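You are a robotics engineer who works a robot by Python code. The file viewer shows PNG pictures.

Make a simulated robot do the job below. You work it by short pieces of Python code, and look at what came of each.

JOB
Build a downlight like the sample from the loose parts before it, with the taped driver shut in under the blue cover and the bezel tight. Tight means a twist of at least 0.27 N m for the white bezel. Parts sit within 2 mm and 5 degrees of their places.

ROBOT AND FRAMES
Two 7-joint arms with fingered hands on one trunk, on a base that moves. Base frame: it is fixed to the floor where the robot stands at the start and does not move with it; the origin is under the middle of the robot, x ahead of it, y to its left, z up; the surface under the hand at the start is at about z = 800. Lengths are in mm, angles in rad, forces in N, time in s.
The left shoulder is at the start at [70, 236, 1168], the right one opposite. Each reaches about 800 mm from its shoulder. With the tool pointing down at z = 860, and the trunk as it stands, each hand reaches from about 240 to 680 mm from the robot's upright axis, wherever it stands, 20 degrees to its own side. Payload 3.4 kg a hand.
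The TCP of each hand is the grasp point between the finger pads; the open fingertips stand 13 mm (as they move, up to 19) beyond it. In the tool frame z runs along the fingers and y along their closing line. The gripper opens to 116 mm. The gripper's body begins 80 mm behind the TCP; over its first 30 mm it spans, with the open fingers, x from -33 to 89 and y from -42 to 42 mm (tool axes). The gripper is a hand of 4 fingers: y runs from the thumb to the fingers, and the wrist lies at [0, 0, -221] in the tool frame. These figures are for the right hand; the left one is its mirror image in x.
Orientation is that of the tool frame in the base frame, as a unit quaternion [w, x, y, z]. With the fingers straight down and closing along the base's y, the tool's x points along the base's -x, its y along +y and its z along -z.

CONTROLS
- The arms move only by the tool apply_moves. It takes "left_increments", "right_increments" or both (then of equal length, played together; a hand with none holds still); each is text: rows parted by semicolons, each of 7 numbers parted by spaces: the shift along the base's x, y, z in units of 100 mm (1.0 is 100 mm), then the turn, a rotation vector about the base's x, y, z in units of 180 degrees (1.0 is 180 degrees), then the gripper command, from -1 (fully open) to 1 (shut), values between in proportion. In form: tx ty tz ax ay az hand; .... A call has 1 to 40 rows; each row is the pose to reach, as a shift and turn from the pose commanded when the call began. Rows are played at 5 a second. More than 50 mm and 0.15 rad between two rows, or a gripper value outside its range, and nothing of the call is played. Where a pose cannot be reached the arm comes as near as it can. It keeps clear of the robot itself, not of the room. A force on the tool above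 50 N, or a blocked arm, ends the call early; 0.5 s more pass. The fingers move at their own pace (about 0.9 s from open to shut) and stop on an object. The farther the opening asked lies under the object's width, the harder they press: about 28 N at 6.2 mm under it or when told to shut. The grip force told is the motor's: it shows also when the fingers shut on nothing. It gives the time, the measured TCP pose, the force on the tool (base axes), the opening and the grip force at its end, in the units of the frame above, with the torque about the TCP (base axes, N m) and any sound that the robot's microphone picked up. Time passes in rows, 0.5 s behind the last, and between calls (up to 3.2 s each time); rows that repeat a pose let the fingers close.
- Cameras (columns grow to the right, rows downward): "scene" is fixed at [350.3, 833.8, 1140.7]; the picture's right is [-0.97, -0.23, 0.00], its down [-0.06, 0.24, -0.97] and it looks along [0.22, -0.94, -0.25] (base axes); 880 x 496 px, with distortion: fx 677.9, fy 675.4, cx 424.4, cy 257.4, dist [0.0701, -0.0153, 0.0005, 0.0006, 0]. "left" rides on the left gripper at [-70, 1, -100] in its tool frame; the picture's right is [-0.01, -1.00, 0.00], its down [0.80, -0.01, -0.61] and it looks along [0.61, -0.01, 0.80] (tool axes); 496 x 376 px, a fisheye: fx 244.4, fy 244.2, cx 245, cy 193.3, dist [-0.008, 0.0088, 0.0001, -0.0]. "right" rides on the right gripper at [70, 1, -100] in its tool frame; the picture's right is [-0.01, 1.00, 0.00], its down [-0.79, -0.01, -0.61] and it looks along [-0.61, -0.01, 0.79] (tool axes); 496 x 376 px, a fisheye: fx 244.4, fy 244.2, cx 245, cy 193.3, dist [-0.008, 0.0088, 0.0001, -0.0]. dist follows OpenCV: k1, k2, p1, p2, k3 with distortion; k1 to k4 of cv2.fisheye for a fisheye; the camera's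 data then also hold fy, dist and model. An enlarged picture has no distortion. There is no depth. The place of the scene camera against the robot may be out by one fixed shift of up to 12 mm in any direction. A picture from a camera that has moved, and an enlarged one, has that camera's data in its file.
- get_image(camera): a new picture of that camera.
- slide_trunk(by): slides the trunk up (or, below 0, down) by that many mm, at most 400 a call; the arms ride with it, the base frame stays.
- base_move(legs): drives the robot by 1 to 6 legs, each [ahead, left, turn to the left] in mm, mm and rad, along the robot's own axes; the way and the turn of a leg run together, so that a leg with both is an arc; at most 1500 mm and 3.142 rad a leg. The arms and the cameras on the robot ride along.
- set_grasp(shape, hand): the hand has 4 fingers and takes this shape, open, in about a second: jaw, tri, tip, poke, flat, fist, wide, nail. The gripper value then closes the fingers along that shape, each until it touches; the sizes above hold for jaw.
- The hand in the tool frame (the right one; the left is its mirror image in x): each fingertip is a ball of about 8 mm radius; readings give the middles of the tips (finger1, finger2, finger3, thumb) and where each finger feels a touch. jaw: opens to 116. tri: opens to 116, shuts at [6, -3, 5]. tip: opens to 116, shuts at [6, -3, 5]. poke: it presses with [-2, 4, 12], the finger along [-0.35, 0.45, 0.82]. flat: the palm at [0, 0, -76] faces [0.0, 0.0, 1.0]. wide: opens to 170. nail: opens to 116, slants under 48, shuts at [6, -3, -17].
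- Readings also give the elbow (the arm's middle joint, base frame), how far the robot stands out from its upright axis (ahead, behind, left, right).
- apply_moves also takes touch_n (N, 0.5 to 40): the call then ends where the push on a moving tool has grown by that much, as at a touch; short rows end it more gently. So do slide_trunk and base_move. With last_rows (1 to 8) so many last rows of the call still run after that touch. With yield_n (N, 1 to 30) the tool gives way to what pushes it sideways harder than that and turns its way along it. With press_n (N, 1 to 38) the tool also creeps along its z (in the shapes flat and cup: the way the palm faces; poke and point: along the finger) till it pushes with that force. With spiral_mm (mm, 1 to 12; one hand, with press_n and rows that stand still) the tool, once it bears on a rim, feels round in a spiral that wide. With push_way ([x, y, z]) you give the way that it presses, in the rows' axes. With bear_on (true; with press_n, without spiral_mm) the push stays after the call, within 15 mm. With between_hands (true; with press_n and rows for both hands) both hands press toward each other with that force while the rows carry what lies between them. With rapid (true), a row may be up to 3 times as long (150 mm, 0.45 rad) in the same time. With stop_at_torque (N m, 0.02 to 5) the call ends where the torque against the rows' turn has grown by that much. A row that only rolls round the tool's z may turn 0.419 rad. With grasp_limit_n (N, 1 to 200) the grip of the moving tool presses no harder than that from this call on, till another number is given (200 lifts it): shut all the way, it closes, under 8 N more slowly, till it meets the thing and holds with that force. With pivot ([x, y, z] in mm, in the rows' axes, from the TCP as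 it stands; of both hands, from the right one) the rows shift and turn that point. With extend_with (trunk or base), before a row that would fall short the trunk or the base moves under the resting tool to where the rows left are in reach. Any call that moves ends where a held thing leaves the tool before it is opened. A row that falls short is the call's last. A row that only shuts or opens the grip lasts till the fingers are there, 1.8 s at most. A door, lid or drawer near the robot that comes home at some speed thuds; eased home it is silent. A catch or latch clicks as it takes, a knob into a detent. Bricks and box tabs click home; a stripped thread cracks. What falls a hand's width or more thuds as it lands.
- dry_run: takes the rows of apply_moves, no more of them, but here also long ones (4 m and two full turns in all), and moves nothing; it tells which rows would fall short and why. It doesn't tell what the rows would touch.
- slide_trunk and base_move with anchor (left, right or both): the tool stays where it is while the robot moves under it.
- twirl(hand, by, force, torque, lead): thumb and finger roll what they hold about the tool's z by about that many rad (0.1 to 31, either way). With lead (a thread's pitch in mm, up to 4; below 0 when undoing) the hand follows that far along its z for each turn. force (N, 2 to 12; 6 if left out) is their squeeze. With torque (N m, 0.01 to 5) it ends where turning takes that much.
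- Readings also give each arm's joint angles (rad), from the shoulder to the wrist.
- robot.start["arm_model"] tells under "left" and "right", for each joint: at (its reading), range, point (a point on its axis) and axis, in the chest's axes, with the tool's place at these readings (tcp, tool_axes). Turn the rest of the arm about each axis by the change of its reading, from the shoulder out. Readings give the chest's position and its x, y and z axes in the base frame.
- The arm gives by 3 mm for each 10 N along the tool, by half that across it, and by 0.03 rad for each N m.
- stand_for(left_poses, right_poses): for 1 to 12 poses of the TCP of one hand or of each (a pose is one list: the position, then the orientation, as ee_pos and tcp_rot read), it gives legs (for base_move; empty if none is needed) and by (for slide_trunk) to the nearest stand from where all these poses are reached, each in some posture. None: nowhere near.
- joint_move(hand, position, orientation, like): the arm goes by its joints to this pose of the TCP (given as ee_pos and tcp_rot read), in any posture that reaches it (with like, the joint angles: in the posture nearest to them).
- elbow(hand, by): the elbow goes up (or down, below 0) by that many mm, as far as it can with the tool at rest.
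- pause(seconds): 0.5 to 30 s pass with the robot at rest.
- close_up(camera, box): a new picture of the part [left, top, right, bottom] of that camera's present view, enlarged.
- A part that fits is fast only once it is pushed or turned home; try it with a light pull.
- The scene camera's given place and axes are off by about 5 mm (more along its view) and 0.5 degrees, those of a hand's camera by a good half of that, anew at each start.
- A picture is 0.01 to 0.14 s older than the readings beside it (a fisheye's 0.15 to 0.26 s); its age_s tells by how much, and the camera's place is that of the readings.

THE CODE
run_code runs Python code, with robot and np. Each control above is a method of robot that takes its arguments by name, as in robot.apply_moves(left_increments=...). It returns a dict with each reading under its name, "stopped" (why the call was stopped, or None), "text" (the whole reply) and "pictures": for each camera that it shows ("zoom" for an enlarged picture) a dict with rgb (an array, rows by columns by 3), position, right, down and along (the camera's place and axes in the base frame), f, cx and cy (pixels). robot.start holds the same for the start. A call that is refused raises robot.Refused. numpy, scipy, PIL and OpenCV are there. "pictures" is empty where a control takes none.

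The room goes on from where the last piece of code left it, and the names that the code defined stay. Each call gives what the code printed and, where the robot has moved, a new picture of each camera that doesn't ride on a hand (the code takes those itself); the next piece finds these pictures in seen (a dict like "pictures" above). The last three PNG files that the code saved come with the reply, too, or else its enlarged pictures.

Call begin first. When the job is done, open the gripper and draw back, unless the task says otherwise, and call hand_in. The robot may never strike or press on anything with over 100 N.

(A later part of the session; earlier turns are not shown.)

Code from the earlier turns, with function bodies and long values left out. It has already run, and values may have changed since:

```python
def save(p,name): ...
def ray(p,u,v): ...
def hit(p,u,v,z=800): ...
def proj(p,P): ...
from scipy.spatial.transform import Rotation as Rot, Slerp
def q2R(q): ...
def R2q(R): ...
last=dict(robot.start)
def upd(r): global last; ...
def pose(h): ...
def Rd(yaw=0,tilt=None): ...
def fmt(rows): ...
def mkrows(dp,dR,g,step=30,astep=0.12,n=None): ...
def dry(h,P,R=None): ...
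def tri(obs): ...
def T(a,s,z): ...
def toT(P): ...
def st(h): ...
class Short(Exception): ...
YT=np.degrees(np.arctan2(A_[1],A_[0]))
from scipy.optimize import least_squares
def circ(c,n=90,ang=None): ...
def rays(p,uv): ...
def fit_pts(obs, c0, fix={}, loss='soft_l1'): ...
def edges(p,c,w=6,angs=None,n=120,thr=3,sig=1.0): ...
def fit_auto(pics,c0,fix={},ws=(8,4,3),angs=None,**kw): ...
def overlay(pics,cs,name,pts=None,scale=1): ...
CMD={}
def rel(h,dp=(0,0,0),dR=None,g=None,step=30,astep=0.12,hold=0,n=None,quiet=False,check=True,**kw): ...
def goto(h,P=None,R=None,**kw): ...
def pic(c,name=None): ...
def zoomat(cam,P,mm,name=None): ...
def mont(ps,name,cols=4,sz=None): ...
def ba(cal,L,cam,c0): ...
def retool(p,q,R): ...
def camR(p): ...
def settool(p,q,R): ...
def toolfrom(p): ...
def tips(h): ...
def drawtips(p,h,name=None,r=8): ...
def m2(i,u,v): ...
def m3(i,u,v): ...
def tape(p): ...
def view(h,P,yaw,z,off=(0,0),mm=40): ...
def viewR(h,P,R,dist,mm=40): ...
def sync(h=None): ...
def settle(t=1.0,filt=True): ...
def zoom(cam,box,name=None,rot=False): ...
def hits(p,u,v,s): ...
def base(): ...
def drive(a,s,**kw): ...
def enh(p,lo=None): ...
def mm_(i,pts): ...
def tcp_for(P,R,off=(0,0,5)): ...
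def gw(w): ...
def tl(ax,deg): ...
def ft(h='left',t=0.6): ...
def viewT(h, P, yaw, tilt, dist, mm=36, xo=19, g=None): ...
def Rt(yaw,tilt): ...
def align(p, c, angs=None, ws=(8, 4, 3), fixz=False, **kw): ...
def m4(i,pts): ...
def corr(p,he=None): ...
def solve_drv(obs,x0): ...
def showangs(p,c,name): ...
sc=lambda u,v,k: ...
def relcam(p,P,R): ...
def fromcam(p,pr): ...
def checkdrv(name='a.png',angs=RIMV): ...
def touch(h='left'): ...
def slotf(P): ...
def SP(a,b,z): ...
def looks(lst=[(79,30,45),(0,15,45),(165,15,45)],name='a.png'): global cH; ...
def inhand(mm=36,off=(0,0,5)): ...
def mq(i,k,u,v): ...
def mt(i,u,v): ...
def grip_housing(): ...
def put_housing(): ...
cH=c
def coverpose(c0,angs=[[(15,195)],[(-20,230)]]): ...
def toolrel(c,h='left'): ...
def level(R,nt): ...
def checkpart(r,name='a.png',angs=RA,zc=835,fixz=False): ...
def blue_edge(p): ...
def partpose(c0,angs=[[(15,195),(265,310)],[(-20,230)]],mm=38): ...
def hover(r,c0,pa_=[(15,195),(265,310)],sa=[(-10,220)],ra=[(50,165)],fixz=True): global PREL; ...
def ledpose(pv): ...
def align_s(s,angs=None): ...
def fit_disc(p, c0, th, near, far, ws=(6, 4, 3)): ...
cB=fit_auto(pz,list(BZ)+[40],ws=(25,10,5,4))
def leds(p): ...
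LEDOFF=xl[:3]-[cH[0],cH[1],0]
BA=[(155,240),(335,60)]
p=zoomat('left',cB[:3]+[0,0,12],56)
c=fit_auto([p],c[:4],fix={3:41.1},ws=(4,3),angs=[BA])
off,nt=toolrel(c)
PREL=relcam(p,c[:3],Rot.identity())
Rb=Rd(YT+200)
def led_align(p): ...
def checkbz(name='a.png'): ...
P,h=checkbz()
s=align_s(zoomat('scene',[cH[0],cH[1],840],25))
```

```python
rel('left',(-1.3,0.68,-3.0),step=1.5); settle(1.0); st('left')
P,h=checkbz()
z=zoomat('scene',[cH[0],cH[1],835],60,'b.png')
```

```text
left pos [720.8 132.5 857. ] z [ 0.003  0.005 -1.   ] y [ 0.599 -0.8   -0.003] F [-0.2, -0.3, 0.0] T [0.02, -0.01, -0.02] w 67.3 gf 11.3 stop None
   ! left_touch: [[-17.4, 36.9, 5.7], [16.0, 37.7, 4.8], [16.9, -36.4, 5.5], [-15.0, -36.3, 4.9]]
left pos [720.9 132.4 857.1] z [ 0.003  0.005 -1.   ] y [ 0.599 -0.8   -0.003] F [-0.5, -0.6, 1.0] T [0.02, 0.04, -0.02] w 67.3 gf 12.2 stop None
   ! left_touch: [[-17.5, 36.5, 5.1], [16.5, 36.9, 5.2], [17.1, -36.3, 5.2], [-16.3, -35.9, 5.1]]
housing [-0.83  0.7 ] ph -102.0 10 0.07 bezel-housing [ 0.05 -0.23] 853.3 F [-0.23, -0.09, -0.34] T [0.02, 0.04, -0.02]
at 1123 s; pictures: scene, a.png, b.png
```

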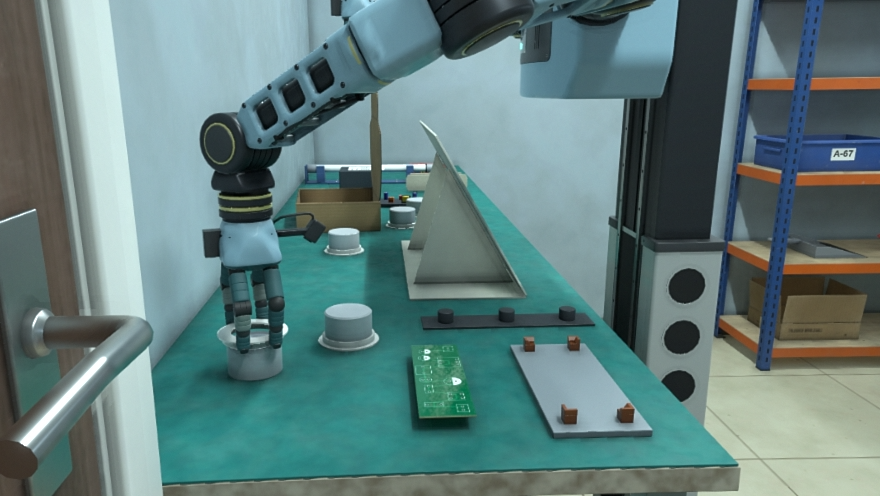

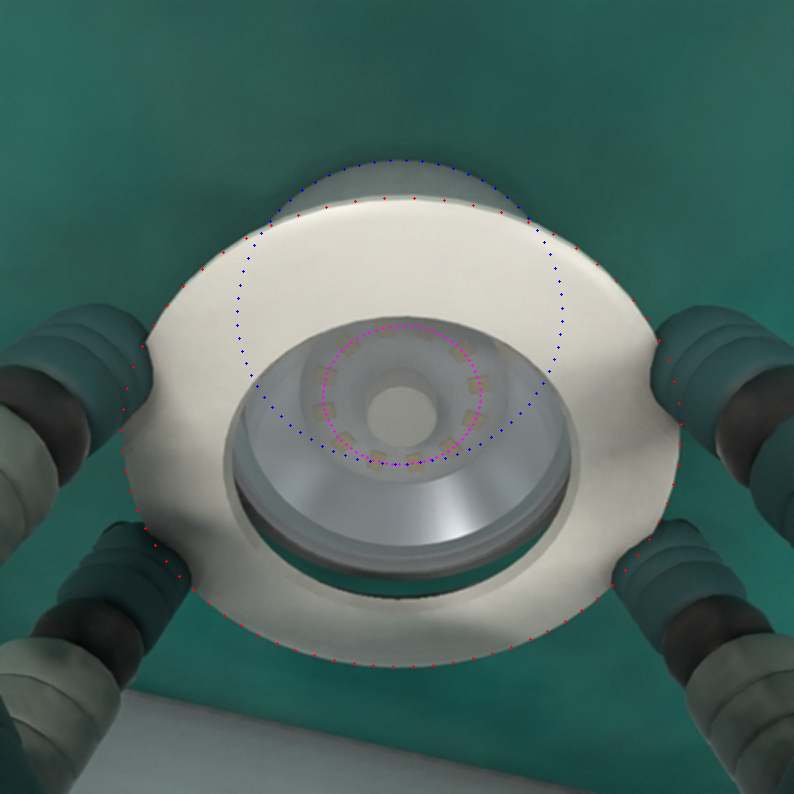

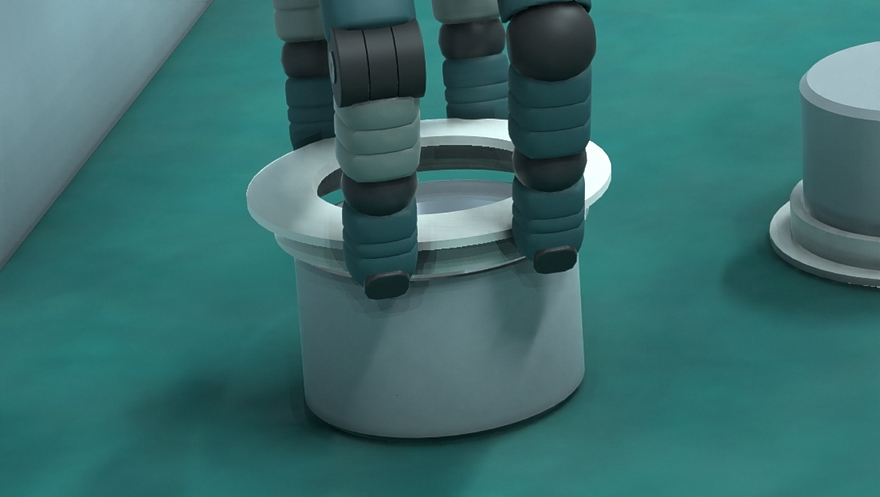

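```python
for i in range(12):
    rel('left',(0,0,-1.0),n=1,quiet=True)
    F,Tq=ft('left',0.6)
    print(i,CMD['left'][0].round(1),pose('left')[0].round(1),F,Tq, [l for l in last['text'].split('\n') if 'sound' in l or 'hear' in l])
    if F[2]>2.0 or np.hypot(F[0],F[1])>2.5: break
settle(0.6)
P,h=checkbz()
z=zoomat('scene',[cH[0],cH[1],835],60,'b.png')
```

```text
0 [719.  132.4 855.5] [719.3 132.7 854.5] [ 0.19 -0.09 -0.2 ] [-0.02 -0.02 -0.03] []
1 [719.  132.4 854.5] [719.7 132.3 854.6] [-0.41  0.18 -0.05] [ 0.04  0.   -0.02] []
2 [719.  132.4 853.5] [719.8 132.1 854. ] [ 0.05  0.01 -0.16] [0.06 0.   0.02] []
3 [719.  132.4 852.5] [719.9 131.7 851.1] [-0.23 -0.15 -0.99] [-0.01 -0.04  0.03] []
4 [719.  132.4 851.5] [719.9 131.7 851.1] [ 0.02 -0.16 -1.16] [-0.01 -0.01 -0.03] []
5 [719.  132.4 850.5] [720.  131.7 850.6] [-0.24  0.56  0.67] [-0.01  0.02  0.  ] []
6 [719.  132.4 849.5] [718.9 132.7 849.1] [1.17 1.28 1.09] [0.01 0.   0.03] []
7 [719.  132.4 848.5] [719.  132.7 848.6] [0.87 0.62 0.82] [-0.03  0.02  0.04] []
8 [719.  132.4 847.5] [718.8 132.  846.7] [0.08 0.51 0.79] [-0.04  0.    0.01] []
9 [719.  132.4 846.5] [718.9 131.9 845.9] [-0.13 -0.15  0.23] [-0.01  0.    0.03] []
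10 [719.  132.4 845.5] [718.5 132.5 845.8] [-0.56 -1.03  0.31] [ 0.01 -0.01  0.03] []
11 [719.  132.4 844.5] [719.7 132.  843.7] [-0.04 -0.9   0.39] [-0.01  0.    0.04] []
housing [-0.17  0.59] ph 77.5 12 0.05 bezel-housing [-0.14 -0.39] 841.02 F [0.07, -0.31, -0.24] T [0.0, -0.01, 0.01]
at 1137 s; pictures: scene, a.png, b.png
```

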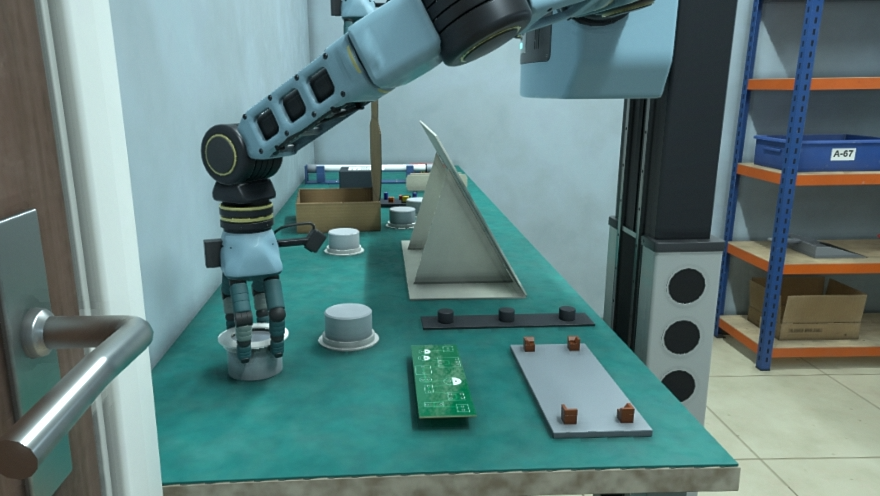

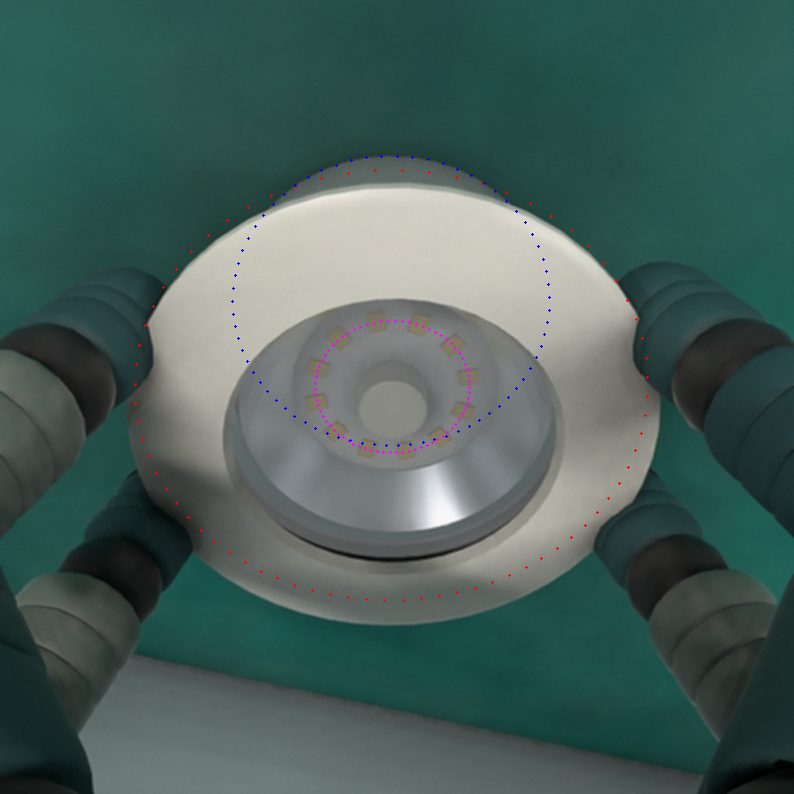

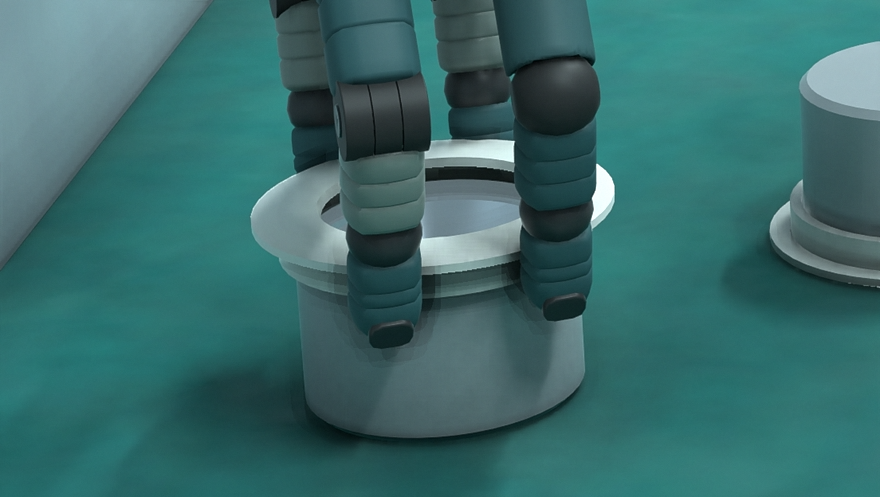

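```python
st('left'); print(BA)
```

```text
left pos [719.9 132.  843.5] z [ 0.003  0.003 -1.   ] y [ 0.599 -0.8   -0.001] F [0.4, 0.4, -1.4] T [0.0, -0.01, 0.01] w 64.1 gf 12.0 stop None
   ! left_touch: [[-16.5, 37.2, -1.4], [15.6, 36.6, -1.6], [17.9, -36.2, -1.3], [-16.9, -35.8, -0.5]]
[(155, 240), (335, 60)]
at 1137 s; pictures: none, as the robot has not moved
```

```python
p=zoomat('left',[cH[0],cH[1],846],56); s=align_s(zoomat('scene',[cH[0],cH[1],835],50))
h,phs,n,e=led_align(p); print(h,np.degrees(phs))
BA2=[(175,260),(355,80)]
c=fit_auto([p],[h[0],h[1],847,41.1],fix={3:41.1},ws=(12,6,3),angs=[BA2])
c6=fit_auto([p],np.r_[c,0,0],fix={3:41.1},ws=(4,3),angs=[BA2])
overlay([p,s],[c,np.r_[c[:3],25.4]],'a.png',scale=1.5)
```

```text
[720.20573968 132.39275162] 17.41884913381459
circle [719.91 132.26 847.35  41.1 ] T [727.3 -82.2 847.3] err 0.07 [56]
circle [719.65 132.09 848.08  41.1   -0.01  -0.01] T [727.  -82.3 848.1] err 0.08 [56]
at 1137 s; pictures: none, as the robot has not moved
```

View a.png

```text
The path a.png is not an absolute path, it should start with `/`. Maybe you meant /a.png?
```

```python
import os; print(os.getcwd())
overlay([p,s],[c,np.r_[c[:3],25.4]],'b.png',scale=1.3)
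print(last['text'])
```

```text
/workdir/runs/start0
clock: 1137.1
left_ee_pos: [719.9, 132.0, 843.5]
left_tcp_rot: [-0.001, 0.949, 0.316, 0.002]
left_wrist_force: [0.4, 0.4, -1.4]
left_mean force: [0.07, -0.31, -0.24]
left_wrist_torque: [0.0, -0.01, 0.01]
left_gripper_width: 64.1
left_grasp_force: 12.0
left_shape: jaw
left_fingertips: [[-18.9, 40.0, 4.4], [18.5, 39.6, 4.5], [19.3, -39.6, 4.6], [-19.6, -39.0, 4.8]]
left_touch: [[-16.5, 37.2, -1.4], [15.6, 36.6, -1.6], [17.9, -36.2, -1.3], [-16.9, -35.8, -0.5]]
left_joint angles: [1.333, 0.803, -1.881, 1.333, -1.637, 1.061, 2.487]
left_elbow: [450.4, 174.6, 1218.3]
right_ee_pos: [793.5, -513.3, 1174.3]
right_tcp_rot: [0.0, -0.151, 0.989, 0.0]
right_wrist_force: [0.5, -0.6, 0.6]
right_mean force: [-0.08, -0.15, -0.03]
right_wrist_torque: [0.01, -0.03, 0.0]
right_gripper_width: 116.1
right_grasp_force: 0.0
right_shape: jaw
right_fingertips: [[19.2, 65.1, 4.1], [-18.7, 66.8, 5.0], [-19.6, -65.9, 5.3], [19.0, -66.1, 4.8]]
right_joint angles: [1.597, 1.367, -1.192, 2.016, -1.388, 1.929, 2.253]
right_elbow: [607.5, -731.2, 1282.8]
trunk travel left (down, up): [-777.0, 163.0]
robot x, y, heading: [317.1, -300.4, 0.304]
stands out: [563.0, 263.0, 483.0, 566.0]
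chest position: [319.8, -300.8, 1273.4]
chest axes: [[0.9549, 0.297, -0.0026], [-0.297, 0.9549, 0.0003], [0.0026, 0.0005, 1.0]]
at 1137 s; pictures: b.png
```

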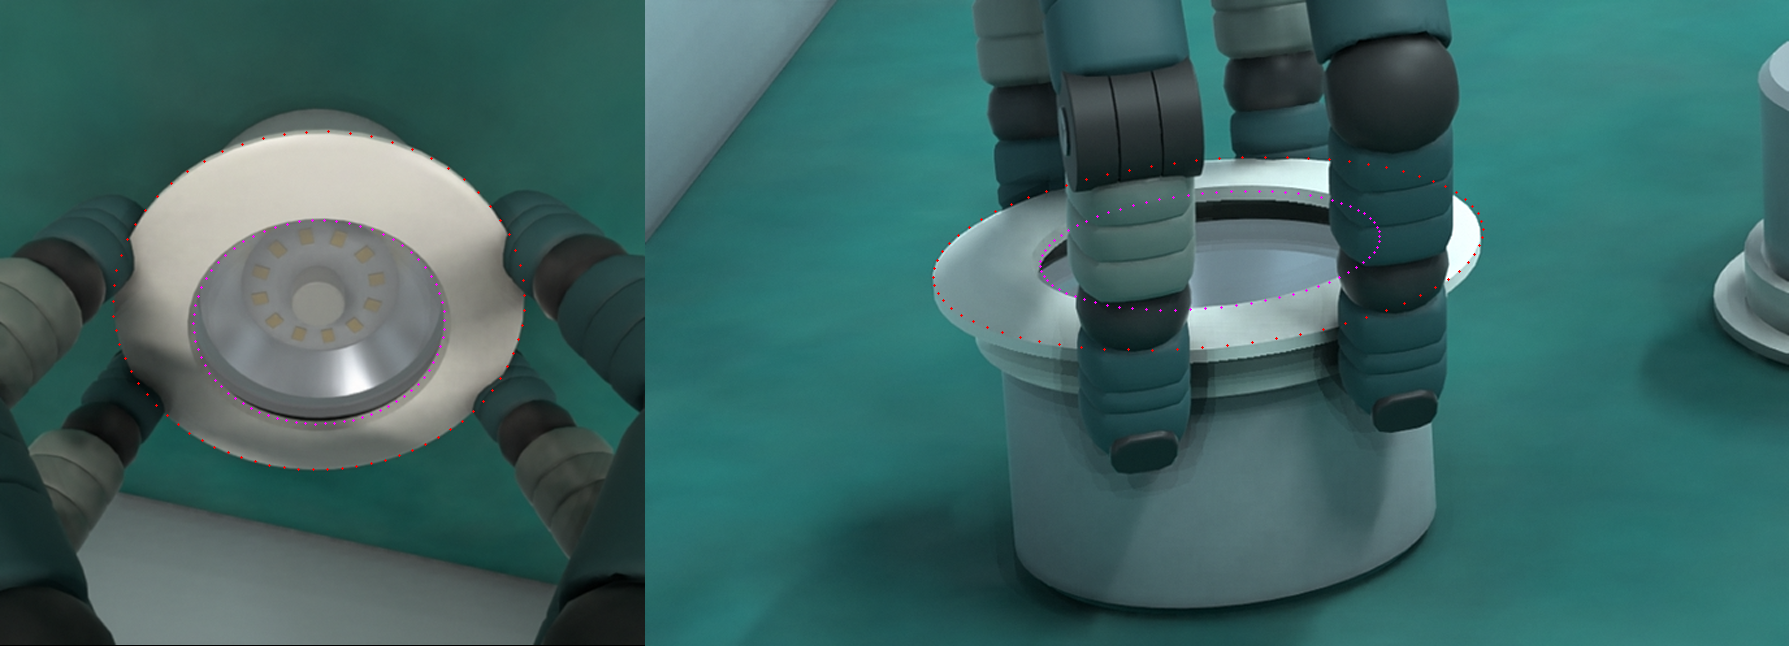

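```python
def yawL():
    y=pose('left')[1].as_matrix()[:,1]; return np.degrees(np.arctan2(y[1],y[0]))-90
def bzstate(name=None,z0=846):
    global cB
    p=zoomat('left',[cH[0],cH[1],846],56)
    h,phs,n,e=led_align(p)
    yw=yawL(); d=yw-(YT+180)
    an=[(155+d,240+d),(335+d,60+d)]
    c=np.array([h[0],h[1],z0,41.1])
    for w in (10,5,3): c,e2=fit_pts([(p,edges(p,c,w,an))],c,{3:41.1})
    cB=c
    print('yaw',round((yw-YT)%360,1),'j7',last['left_joint angles'][6],'housing',h.round(2),'ph',round(np.degrees(phs)%30,1),n,'bezel',(c[:2]-h).round(2),c[2].round(2),round(e2,2),'F',last.get('left_mean force'),'T',last['left_wrist_torque'],'tz',np.mean(np.array(last['left_touch'])[:,2]).round(1) if touch() else None)
    if name: overlay([p],[c],name,scale=1.4)
    return p,h,phs
bzstate(z0=847.3)
for i in range(4):
    r=rel('left',(0,0,0),tl([0,0,1],-10) if False else Rot.from_rotvec([0,0,np.radians(-10)]),astep=0.06,quiet=True)
    settle(0.8); bzstate('a.png',z0=cB[2])
st('left')
```

```text
yaw 200.0 j7 2.487 housing [720.18 132.47] ph 17.6 15 bezel [-0.27 -0.2 ] 847.34 0.08 F [0.07, -0.31, -0.24] T [0.0, -0.01, 0.01] tz -1.2
yaw 190.0 j7 2.309 housing [720.27 132.91] ph 7.8 12 bezel [-0.63 -0.36] 847.89 0.06 F [-0.3, -0.07, -1.29] T [-0.01, 0.02, -0.03] tz -2.2
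yaw 179.7 j7 2.135 housing [716.31 134.95] ph 12.8 23 bezel [ 3.68 -2.79] 847.63 0.06 F [-0.12, 0.25, -1.62] T [0.0, 0.01, 0.03] tz -2.2
yaw 170.1 j7 1.967 housing [720.38 132.71] ph 18.3 19 bezel [-0.57 -0.12] 847.94 0.08 F [0.06, 0.03, -1.51] T [0.01, 0.02, 0.03] tz -2.3
yaw 159.9 j7 1.785 housing [720.03 132.28] ph 7.8 17 bezel [-0.2  -0.12] 847.51 0.07 F [-0.15, -0.13, -1.76] T [0.02, 0.01, 0.02] tz -3.0
left pos [718.7 132.4 843. ] z [ 0.     0.004 -1.   ] y [-0.056 -0.998 -0.004] F [-0.2, -0.1, -2.7] T [0.02, 0.01, 0.02] w 62.9 gf 11.9 stop None
   ! left_touch: [[-15.9, 36.7, -2.8], [17.2, 36.6, -3.7], [17.3, -37.9, -2.4], [-17.4, -36.3, -3.0]]
at 1145 s; pictures: scene, a.png
```

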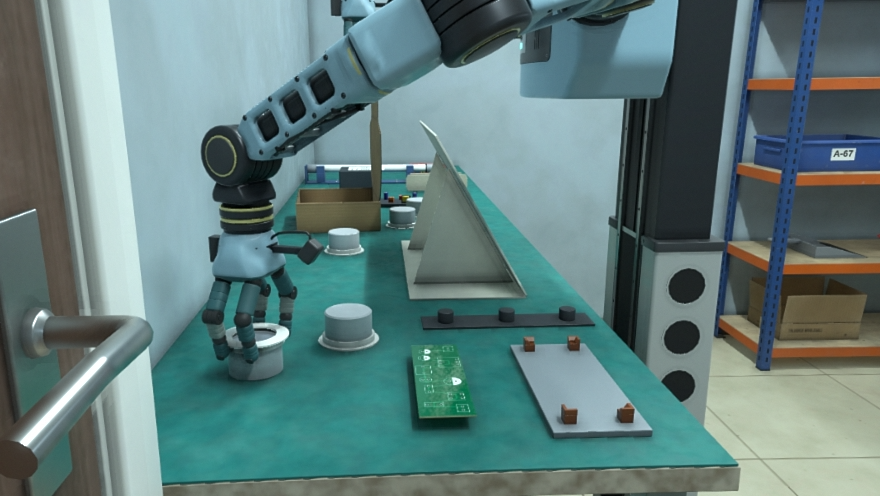

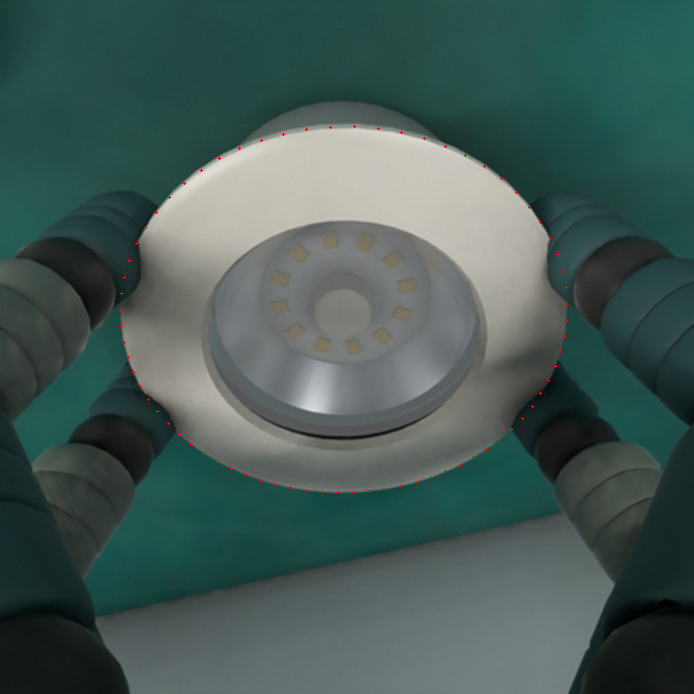

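```python
rel('left',(0,0,-0.8),n=1,quiet=True)
print(ft('left',0.6))
rel('left',(0,0,0),g=gw(72),n=1,hold=2,quiet=True)
rel('left',(0,0,0),g=gw(92),n=1,hold=2)
settle(0.8); p,h,ph=bzstate('a.png',z0=847)
print(ft('left',0.6))
s=align_s(zoomat('scene',[cH[0],cH[1],835],50)); overlay([s],[cB,np.r_[cB[:3],25.4]],'b.png',scale=1.3)
```

```text
(array([-0.06, -0.13, -1.53]), array([-0.01,  0.  ,  0.02]))
left pos [718.3 131.8 844.7] z [ 0.     0.004 -1.   ] y [-0.056 -0.998 -0.004] F [0.1, -0.5, 0.0] T [0.03, -0.01, 0.02] w 92.1 gf 0.0 stop None
yaw 159.9 j7 1.785 housing [719.51 132.16] ph 7.4 17 bezel [0.13 0.09] 846.83 0.08 F [-0.03, 0.05, -0.22] T [-0.02, 0.03, 0.01] tz None
(array([-0.49, -0.06,  0.22]), array([-0.02, -0.05,  0.  ]))
at 1150 s; pictures: scene, a.png, b.png
```

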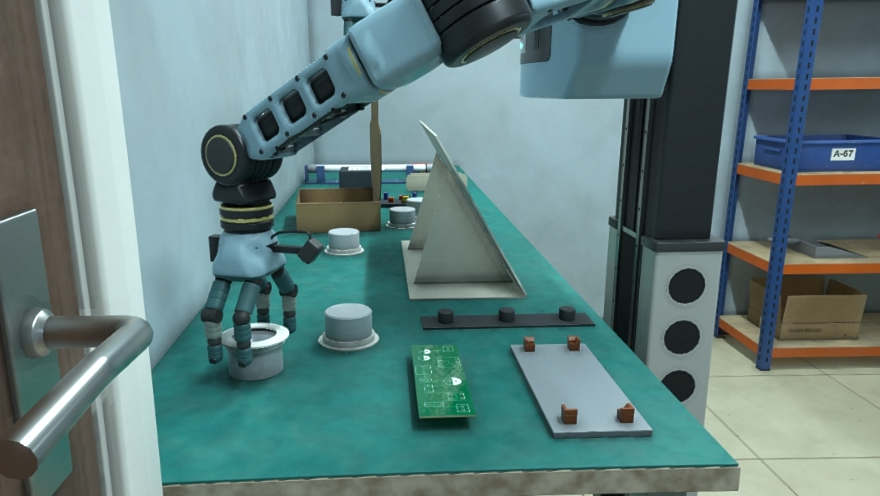

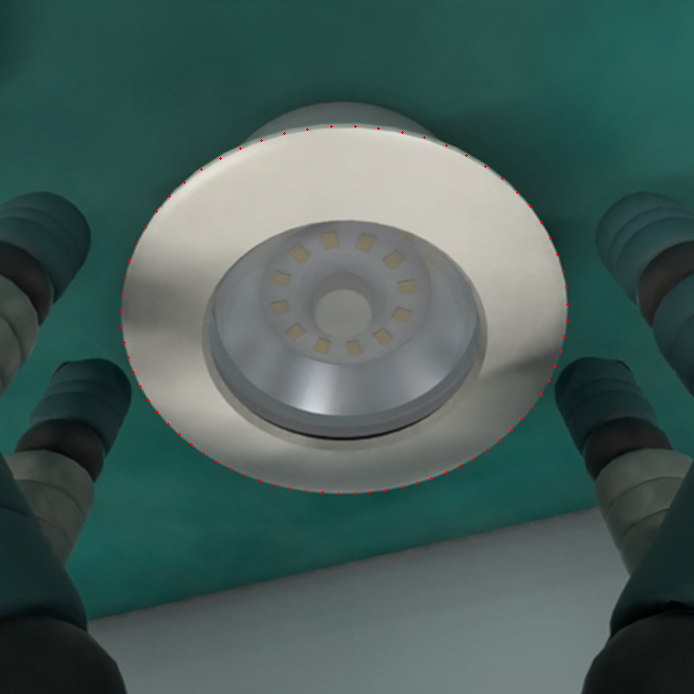

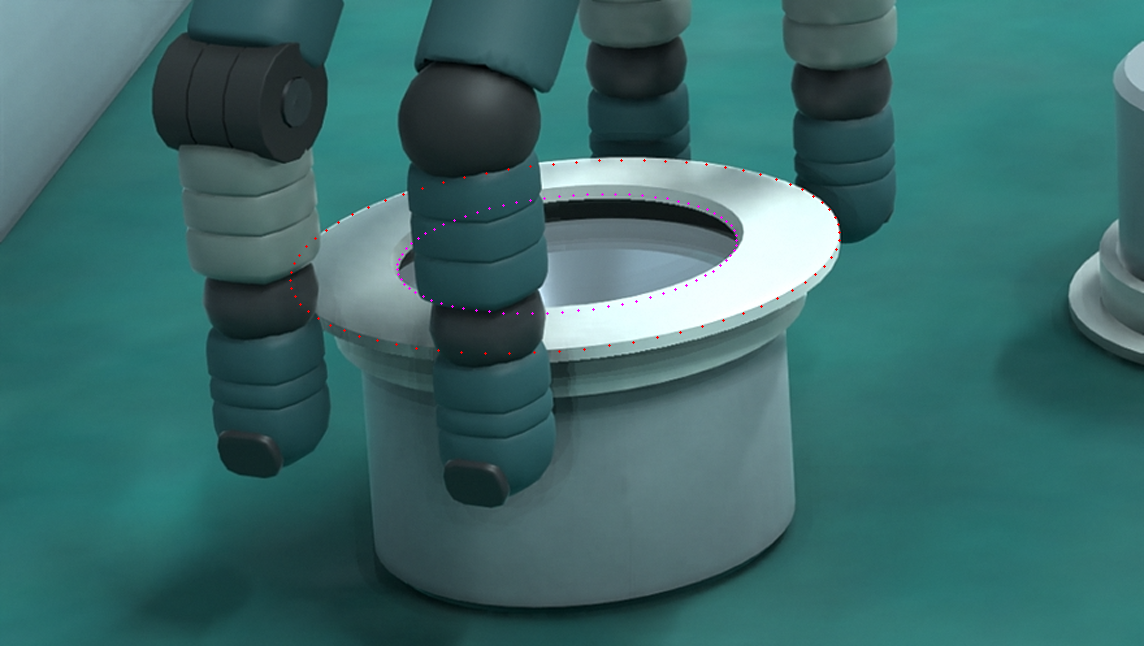

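```python
cH[:2]=cB[:2]
goto('left',[cB[0]-0.2,cB[1],853.6],Rd(YT+210),quiet=True); settle(1.0); st('left')
p,h,ph=bzstate('a.png',z0=847)
def bz_in_tool():
    P,R=CMD['left']; return R.inv().apply(cB[:3]-P)
print('bezel in tool (CMD)',bz_in_tool().round(2), 'meas', pose('left')[1].inv().apply(cB[:3]-pose('left')[0]).round(2))
print(CMD['left'][0])
```

```text
left pos [720.1 133.3 854.1] z [ 0.006  0.007 -1.   ] y [ 0.73  -0.683 -0.   ] F [0.5, 0.3, 0.5] T [-0.02, 0.02, -0.01] w 92.1 gf 0.1 stop None
yaw 210.1 j7 2.669 housing [719.02 131.83] ph 7.4 13 bezel [-0.02 -0.07] 846.94 0.06 F [0.15, 0.19, 0.0] T [-0.02, 0.02, -0.01] tz None
bezel in tool (CMD) [-0.79  0.04  6.71] meas [-1.94  0.25  7.15]
[719.5035469  132.35888571 853.65      ]
at 1153 s; pictures: scene, a.png
```

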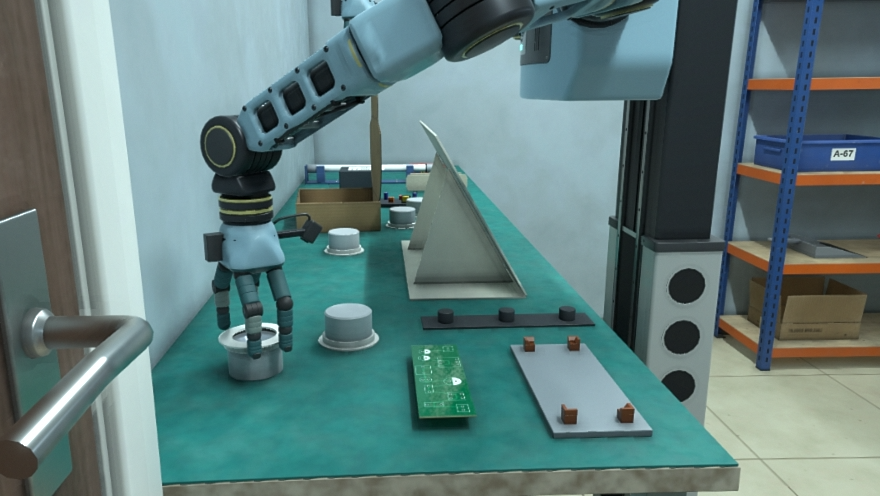

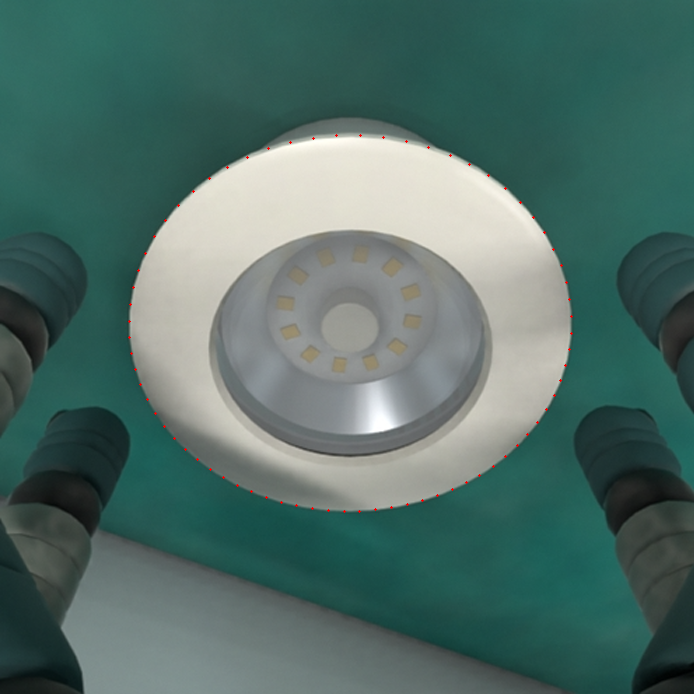

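```python
rel('left',(-0.4,-0.4,-0.4),g=gw(76),n=1,hold=1,quiet=True)
rel('left',(0,0,0),g=gw(55),n=1,hold=4,grasp_limit_n=12)
print(ft('left',0.8)); st('left')
p,h,ph=bzstate('a.png',z0=847)
```

```text
left pos [719.2 132.4 854.2] z [ 0.006  0.007 -1.   ] y [ 0.729 -0.685 -0.   ] F [-0.4, -0.8, 1.2] T [0.01, -0.01, -0.03] w 67.1 gf 12.2 stop None
   ! left_touch: [[-16.3, 36.5, 5.1], [17.0, 36.6, 5.6], [15.3, -35.6, 5.0], [-16.6, -35.9, 5.0]]
(array([0.28, 0.09, 0.61]), array([ 0.02, -0.02, -0.01]))
left pos [719.2 132.4 854.2] z [ 0.006  0.007 -1.   ] y [ 0.729 -0.685 -0.   ] F [0.6, 0.7, 0.8] T [0.02, -0.02, -0.01] w 67.1 gf 11.9 stop None
   ! left_touch: [[-16.1, 36.6, 5.2], [16.8, 37.8, 3.8], [16.1, -36.5, 5.3], [-16.6, -36.2, 5.3]]
yaw 209.9 j7 2.672 housing [719.41 131.96] ph 7.8 15 bezel [-0.28 -0.31] 847.55 0.07 F [0.28, 0.09, 0.61] T [0.02, -0.02, -0.01] tz 4.9
at 1157 s; pictures: scene, a.png
```

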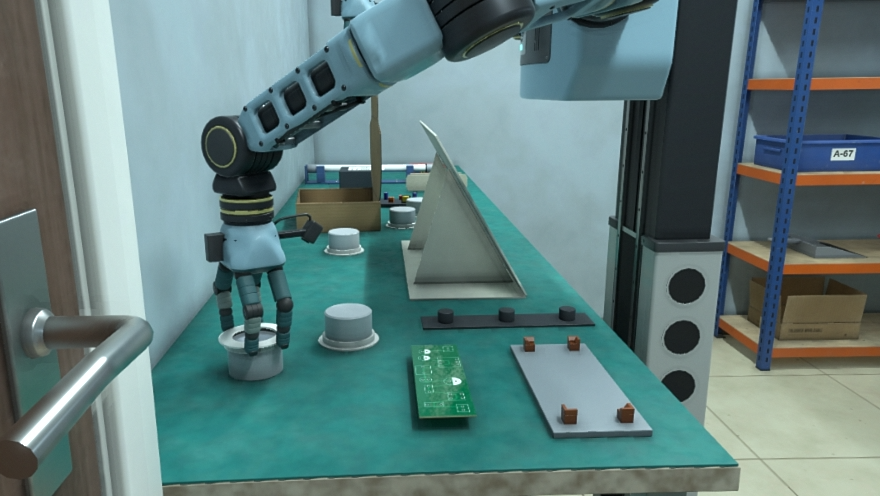

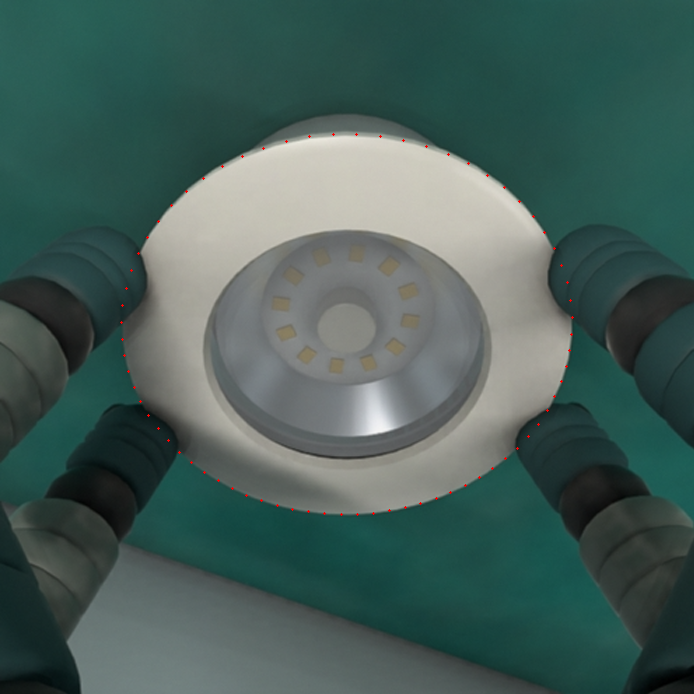

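```python
for i in range(6):
    rel('left',(0,0,-0.5),n=1,quiet=True)
    F,Tq=ft('left',0.7)
    print(i,CMD['left'][0].round(1),pose('left')[0].round(1),F,Tq,last['left_gripper_width'],np.mean(np.array(last['left_touch'])[:,2]).round(1))
    if F[2]>5: break
p,h,ph=bzstate('a.png',z0=847)
```

```text
0 [719.1 132.  852.8] [719.2 132.4 853.8] [-0.05  0.44  0.68] [-0.01 -0.02 -0.03] 67.1 5.1
1 [719.1 132.  852.2] [719.3 132.3 853.6] [-0.1   0.46  1.09] [ 0.   -0.03 -0.01] 67.1 5.0
2 [719.1 132.  851.8] [718.9 132.  853.2] [-0.47  0.61  3.04] [ 0.    0.   -0.03] 67.1 4.9
3 [719.1 132.  851.2] [719.  131.9 853.2] [-0.58  0.51  3.49] [-0.03  0.   -0.02] 67.1 4.8
4 [719.1 132.  850.8] [719.  131.9 853.1] [-0.8   0.7   3.81] [ 0.01 -0.05  0.03] 67.1 5.1
5 [719.1 132.  850.2] [719.  131.8 852.7] [-0.65  1.12  5.73] [0.04 0.03 0.  ] 67.0 4.5
yaw 210.1 j7 2.67 housing [718.91 131.66] ph 7.9 14 bezel [0.21 0.14] 846.3 0.06 F [-0.65, 1.12, 5.73] T [0.04, 0.03, 0.0] tz 4.5
at 1164 s; pictures: scene, a.png
```

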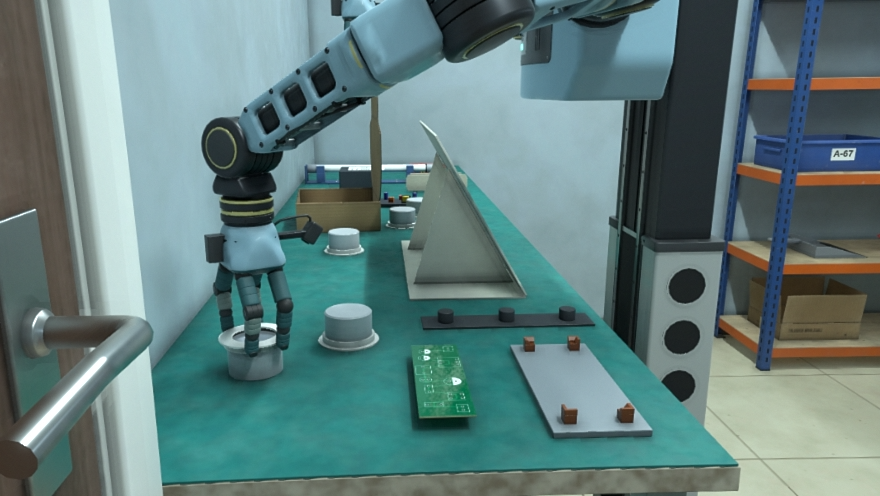

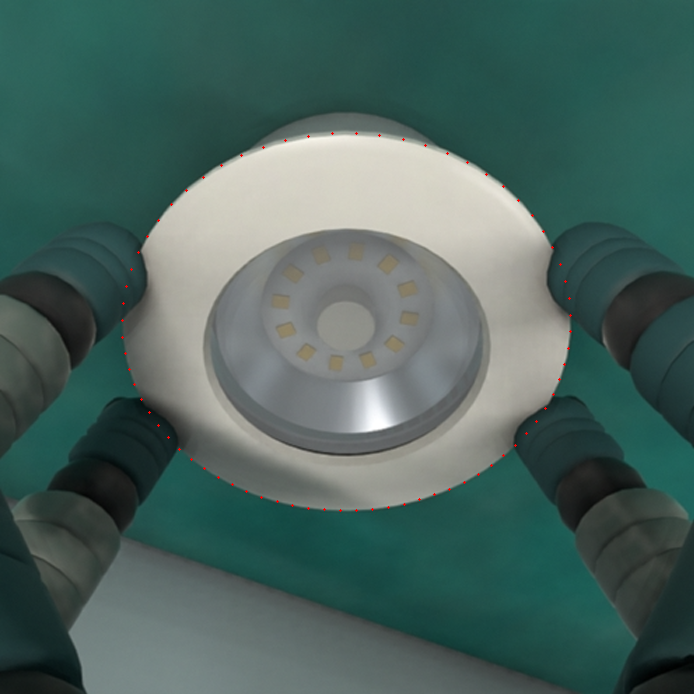

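```python
def Rz(d): return Rot.from_rotvec([0,0,np.radians(d)])
for i in range(4):
    r=rel('left',(0,0,-0.1),Rz(-10),astep=0.06,quiet=True)
    settle(0.8); bzstate('a.png',z0=cB[2])
st('left')
```

```text
yaw 200.1 j7 2.491 housing [719.1  131.67] ph 7.9 12 bezel [0.23 0.18] 846.13 0.07 F [-0.17, 1.87, 6.08] T [-0.02, -0.04, 0.04] tz 4.8
yaw 190.2 j7 2.321 housing [718.66 132.15] ph 7.7 13 bezel [0.29 0.11] 846.16 0.05 F [-0.36, 1.04, 4.82] T [-0.01, -0.03, 0.07] tz 4.5
yaw 180.2 j7 2.147 housing [718.83 131.69] ph 7.5 12 bezel [0.62 0.21] 845.48 0.06 F [0.34, 1.77, 4.42] T [-0.03, -0.04, 0.03] tz 4.7
yaw 170.1 j7 1.967 housing [721.35 131.31] ph 7.1 18 bezel [-0.45  0.07] 847.66 0.07 F [0.0, 0.07, 4.58] T [0.02, -0.02, 0.07] tz 4.7
left pos [720.5 131.4 851.5] z [ 0.004  0.    -1.   ] y [ 0.122 -0.993  0.   ] F [1.3, -1.0, 4.5] T [0.02, -0.02, 0.07] w 66.9 gf 11.4 stop None
   ! left_touch: [[-15.7, 36.6, 4.7], [16.4, 36.9, 5.2], [15.2, -37.6, 4.8], [-17.3, -36.0, 4.1]]
at 1173 s; pictures: scene, a.png
```

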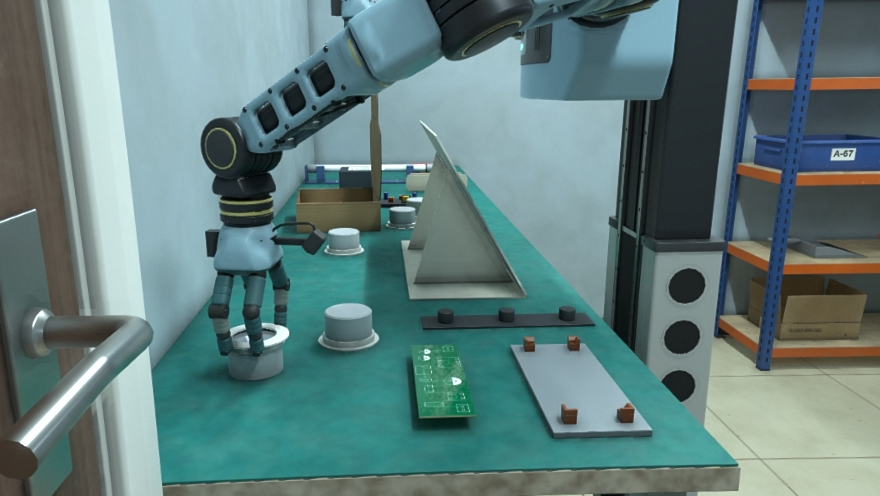

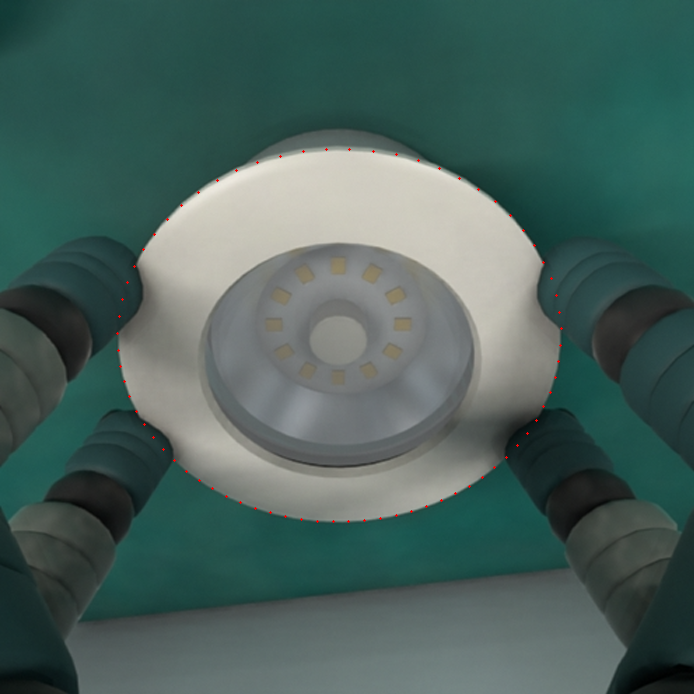

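```python
TURNED=40.0
def screw(nsteps,d=20,Fz0=6.0,stop=True):
    global TURNED
    F=np.array(last['left_mean force']); ph0=None
    for i in range(nsteps):
        if last['left_joint angles'][6]-np.radians(d)<-2.7: print('j7 end'); break
        dz=float(np.clip(-0.2*d/20+(F[2]-Fz0)*0.25,-0.9,0.5))
        dxy=np.clip(F[:2]*0.1,-0.3,0.3)
        r=rel('left',(dxy[0],dxy[1],dz),Rz(-d),astep=0.09,quiet=True)
        snd=[l for l in r['text'].split('\n') if 'sound' in l or 'hear' in l]
        if snd: print(snd)
        if r['stopped']: print(r['stopped']); break
        F,Tq=ft('left',0.8); p,h,ph=bzstate('a.png',z0=cB[2]); TURNED+=d
        print('    cmd z',CMD['left'][0].round(1),'meas',pose('left')[0].round(1),'turned',TURNED,'w',last['left_gripper_width'])
        ph=np.degrees(ph)%30
        if ph0 is None: ph0=ph
        if stop and abs((ph-ph0+15)%30-15)>4: print('housing turns'); break
        if Tq[2]>0.2: print('torque'); break
screw(6)
```

```text
yaw 150.4 j7 1.625 housing [718.97 132.08] ph 6.8 18 bezel [ 0.43 -0.1 ] 845.95 0.06 F [0.85, 1.77, 6.77] T [-0.01, -0.01, 0.05] tz 5.4
    cmd z [719.1 132.  849.3] meas [720.4 131.2 851.1] turned 60.0 w 67.9
yaw 130.0 j7 1.26 housing [718.45 132.14] ph 6.7 18 bezel [ 0.69 -0.37] 845.25 0.07 F [-0.22, -0.01, 5.8] T [-0.01, -0.04, 0.05] tz 5.0
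    cmd z [719.2 132.1 849.3] meas [720.8 131.2 851. ] turned 80.0 w 67.1
yaw 110.3 j7 0.916 housing [718.83 132.63] ph 6.6 14 bezel [ 0.32 -0.32] 845.46 0.06 F [1.28, 0.53, 5.93] T [0.0, 0.05, 0.05] tz 5.2
    cmd z [719.2 132.1 849. ] meas [719.3 131.5 850.6] turned 100.0 w 67.0
yaw 90.0 j7 0.56 housing [719.3  132.82] ph 6.2 12 bezel [ 0.09 -0.39] 845.44 0.06 F [-1.04, 0.6, 6.67] T [-0.01, 0.02, 0.03] tz 4.9
    cmd z [719.3 132.2 848.8] meas [719.5 131.4 850.3] turned 120.0 w 67.0
yaw 69.9 j7 0.209 housing [720.51 133.22] ph 7.1 26 bezel [-1.11 -0.86] 845.52 0.03 F [-0.07, 0.43, 6.66] T [0.02, 0.01, 0.03] tz 5.1
    cmd z [719.2 132.3 848.8] meas [719.6 131.3 850.2] turned 140.0 w 67.0
yaw 50.1 j7 -0.14 housing [721.16 130.92] ph 5.8 12 bezel [0.04 0.22] 846.3 0.07 F [-0.55, 0.29, 6.05] T [0.0, 0.04, 0.1] tz 4.9
    cmd z [719.2 132.3 848.8] meas [719.6 131.3 850.1] turned 160.0 w 67.0
at 1186 s; pictures: scene, a.png
```

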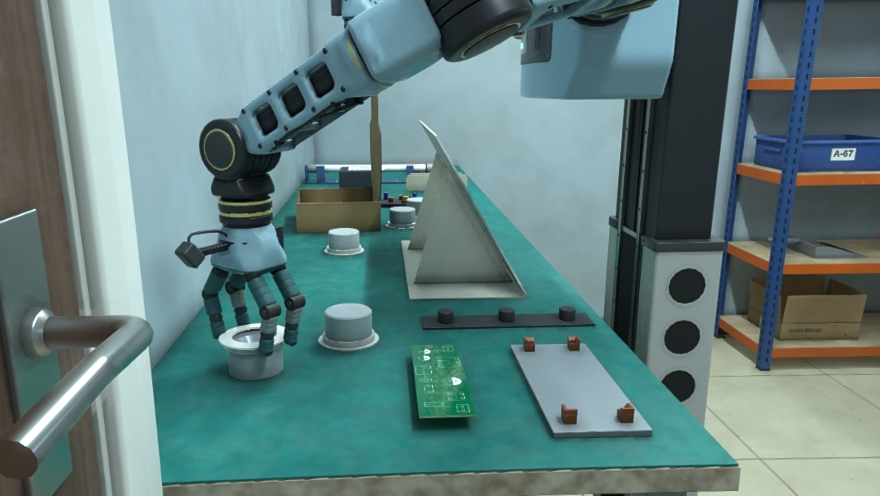

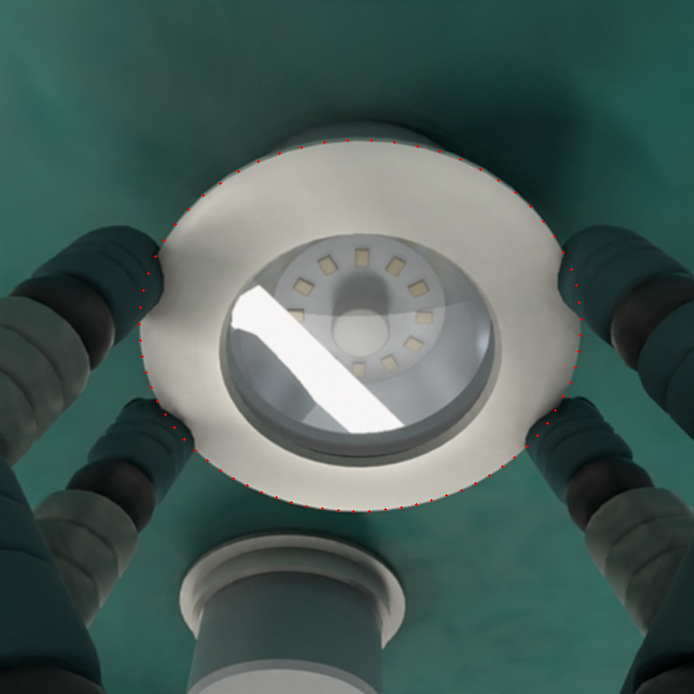

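```python
screw(7)
s=align_s(zoomat('scene',[cH[0],cH[1],835],50)); overlay([s],[cB,np.r_[cB[:3],25.4]],'b.png',scale=1.3)
```

```text
yaw 30.3 j7 -0.482 housing [719.39 132.55] ph 5.2 15 bezel [ 0.07 -0.13] 845.6 0.07 F [1.49, 0.83, 5.99] T [0.0, 0.03, 0.03] tz 5.0
    cmd z [719.1 132.3 848.6] meas [719.2 131.8 850.2] turned 180.0 w 67.0
yaw 10.0 j7 -0.836 housing [720.4  132.43] ph 5.2 12 bezel [-0.27 -0.02] 845.19 0.07 F [-0.37, -0.04, 6.43] T [-0.01, 0.01, 0.05] tz 5.1
    cmd z [719.3 132.4 848.4] meas [719.4 131.8 850. ] turned 200.0 w 67.2
yaw 350.3 j7 -1.183 housing [719.76 132.42] ph 4.9 12 bezel [-0.08 -0.14] 845.37 0.07 F [0.08, -1.57, 6.0] T [0.0, 0.02, 0.02] tz 5.0
    cmd z [719.2 132.4 848.3] meas [719.4 131.9 849.9] turned 220.0 w 67.1
yaw 330.0 j7 -1.532 housing [720.26 131.34] ph 4.5 12 bezel [-0.28  0.27] 844.99 0.08 F [-0.76, -0.25, 6.1] T [0.0, 0.01, 0.05] tz 5.0
    cmd z [719.2 132.2 848.1] meas [719.5 131.8 849.7] turned 240.0 w 67.1
yaw 310.0 j7 -1.878 housing [719.52 131.86] ph 4.5 11 bezel [-0.24  0.09] 844.95 0.08 F [-0.36, -0.04, 6.31] T [0.0, 0.01, 0.08] tz 5.0
    cmd z [719.2 132.2 847.9] meas [719.6 131.4 850.1] turned 260.0 w 67.1
yaw 290.0 j7 -2.227 housing [724.8  130.72] ph 19.7 25 bezel [-2.51  0.4 ] 846.61 0.22 F [-0.08, 0.17, 5.75] T [0.03, -0.01, 0.03] tz 5.0
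    cmd z [719.1 132.2 847.8] meas [719.5 131.3 850. ] turned 280.0 w 67.1
housing turns
at 1200 s; pictures: scene, a.png, b.png
```

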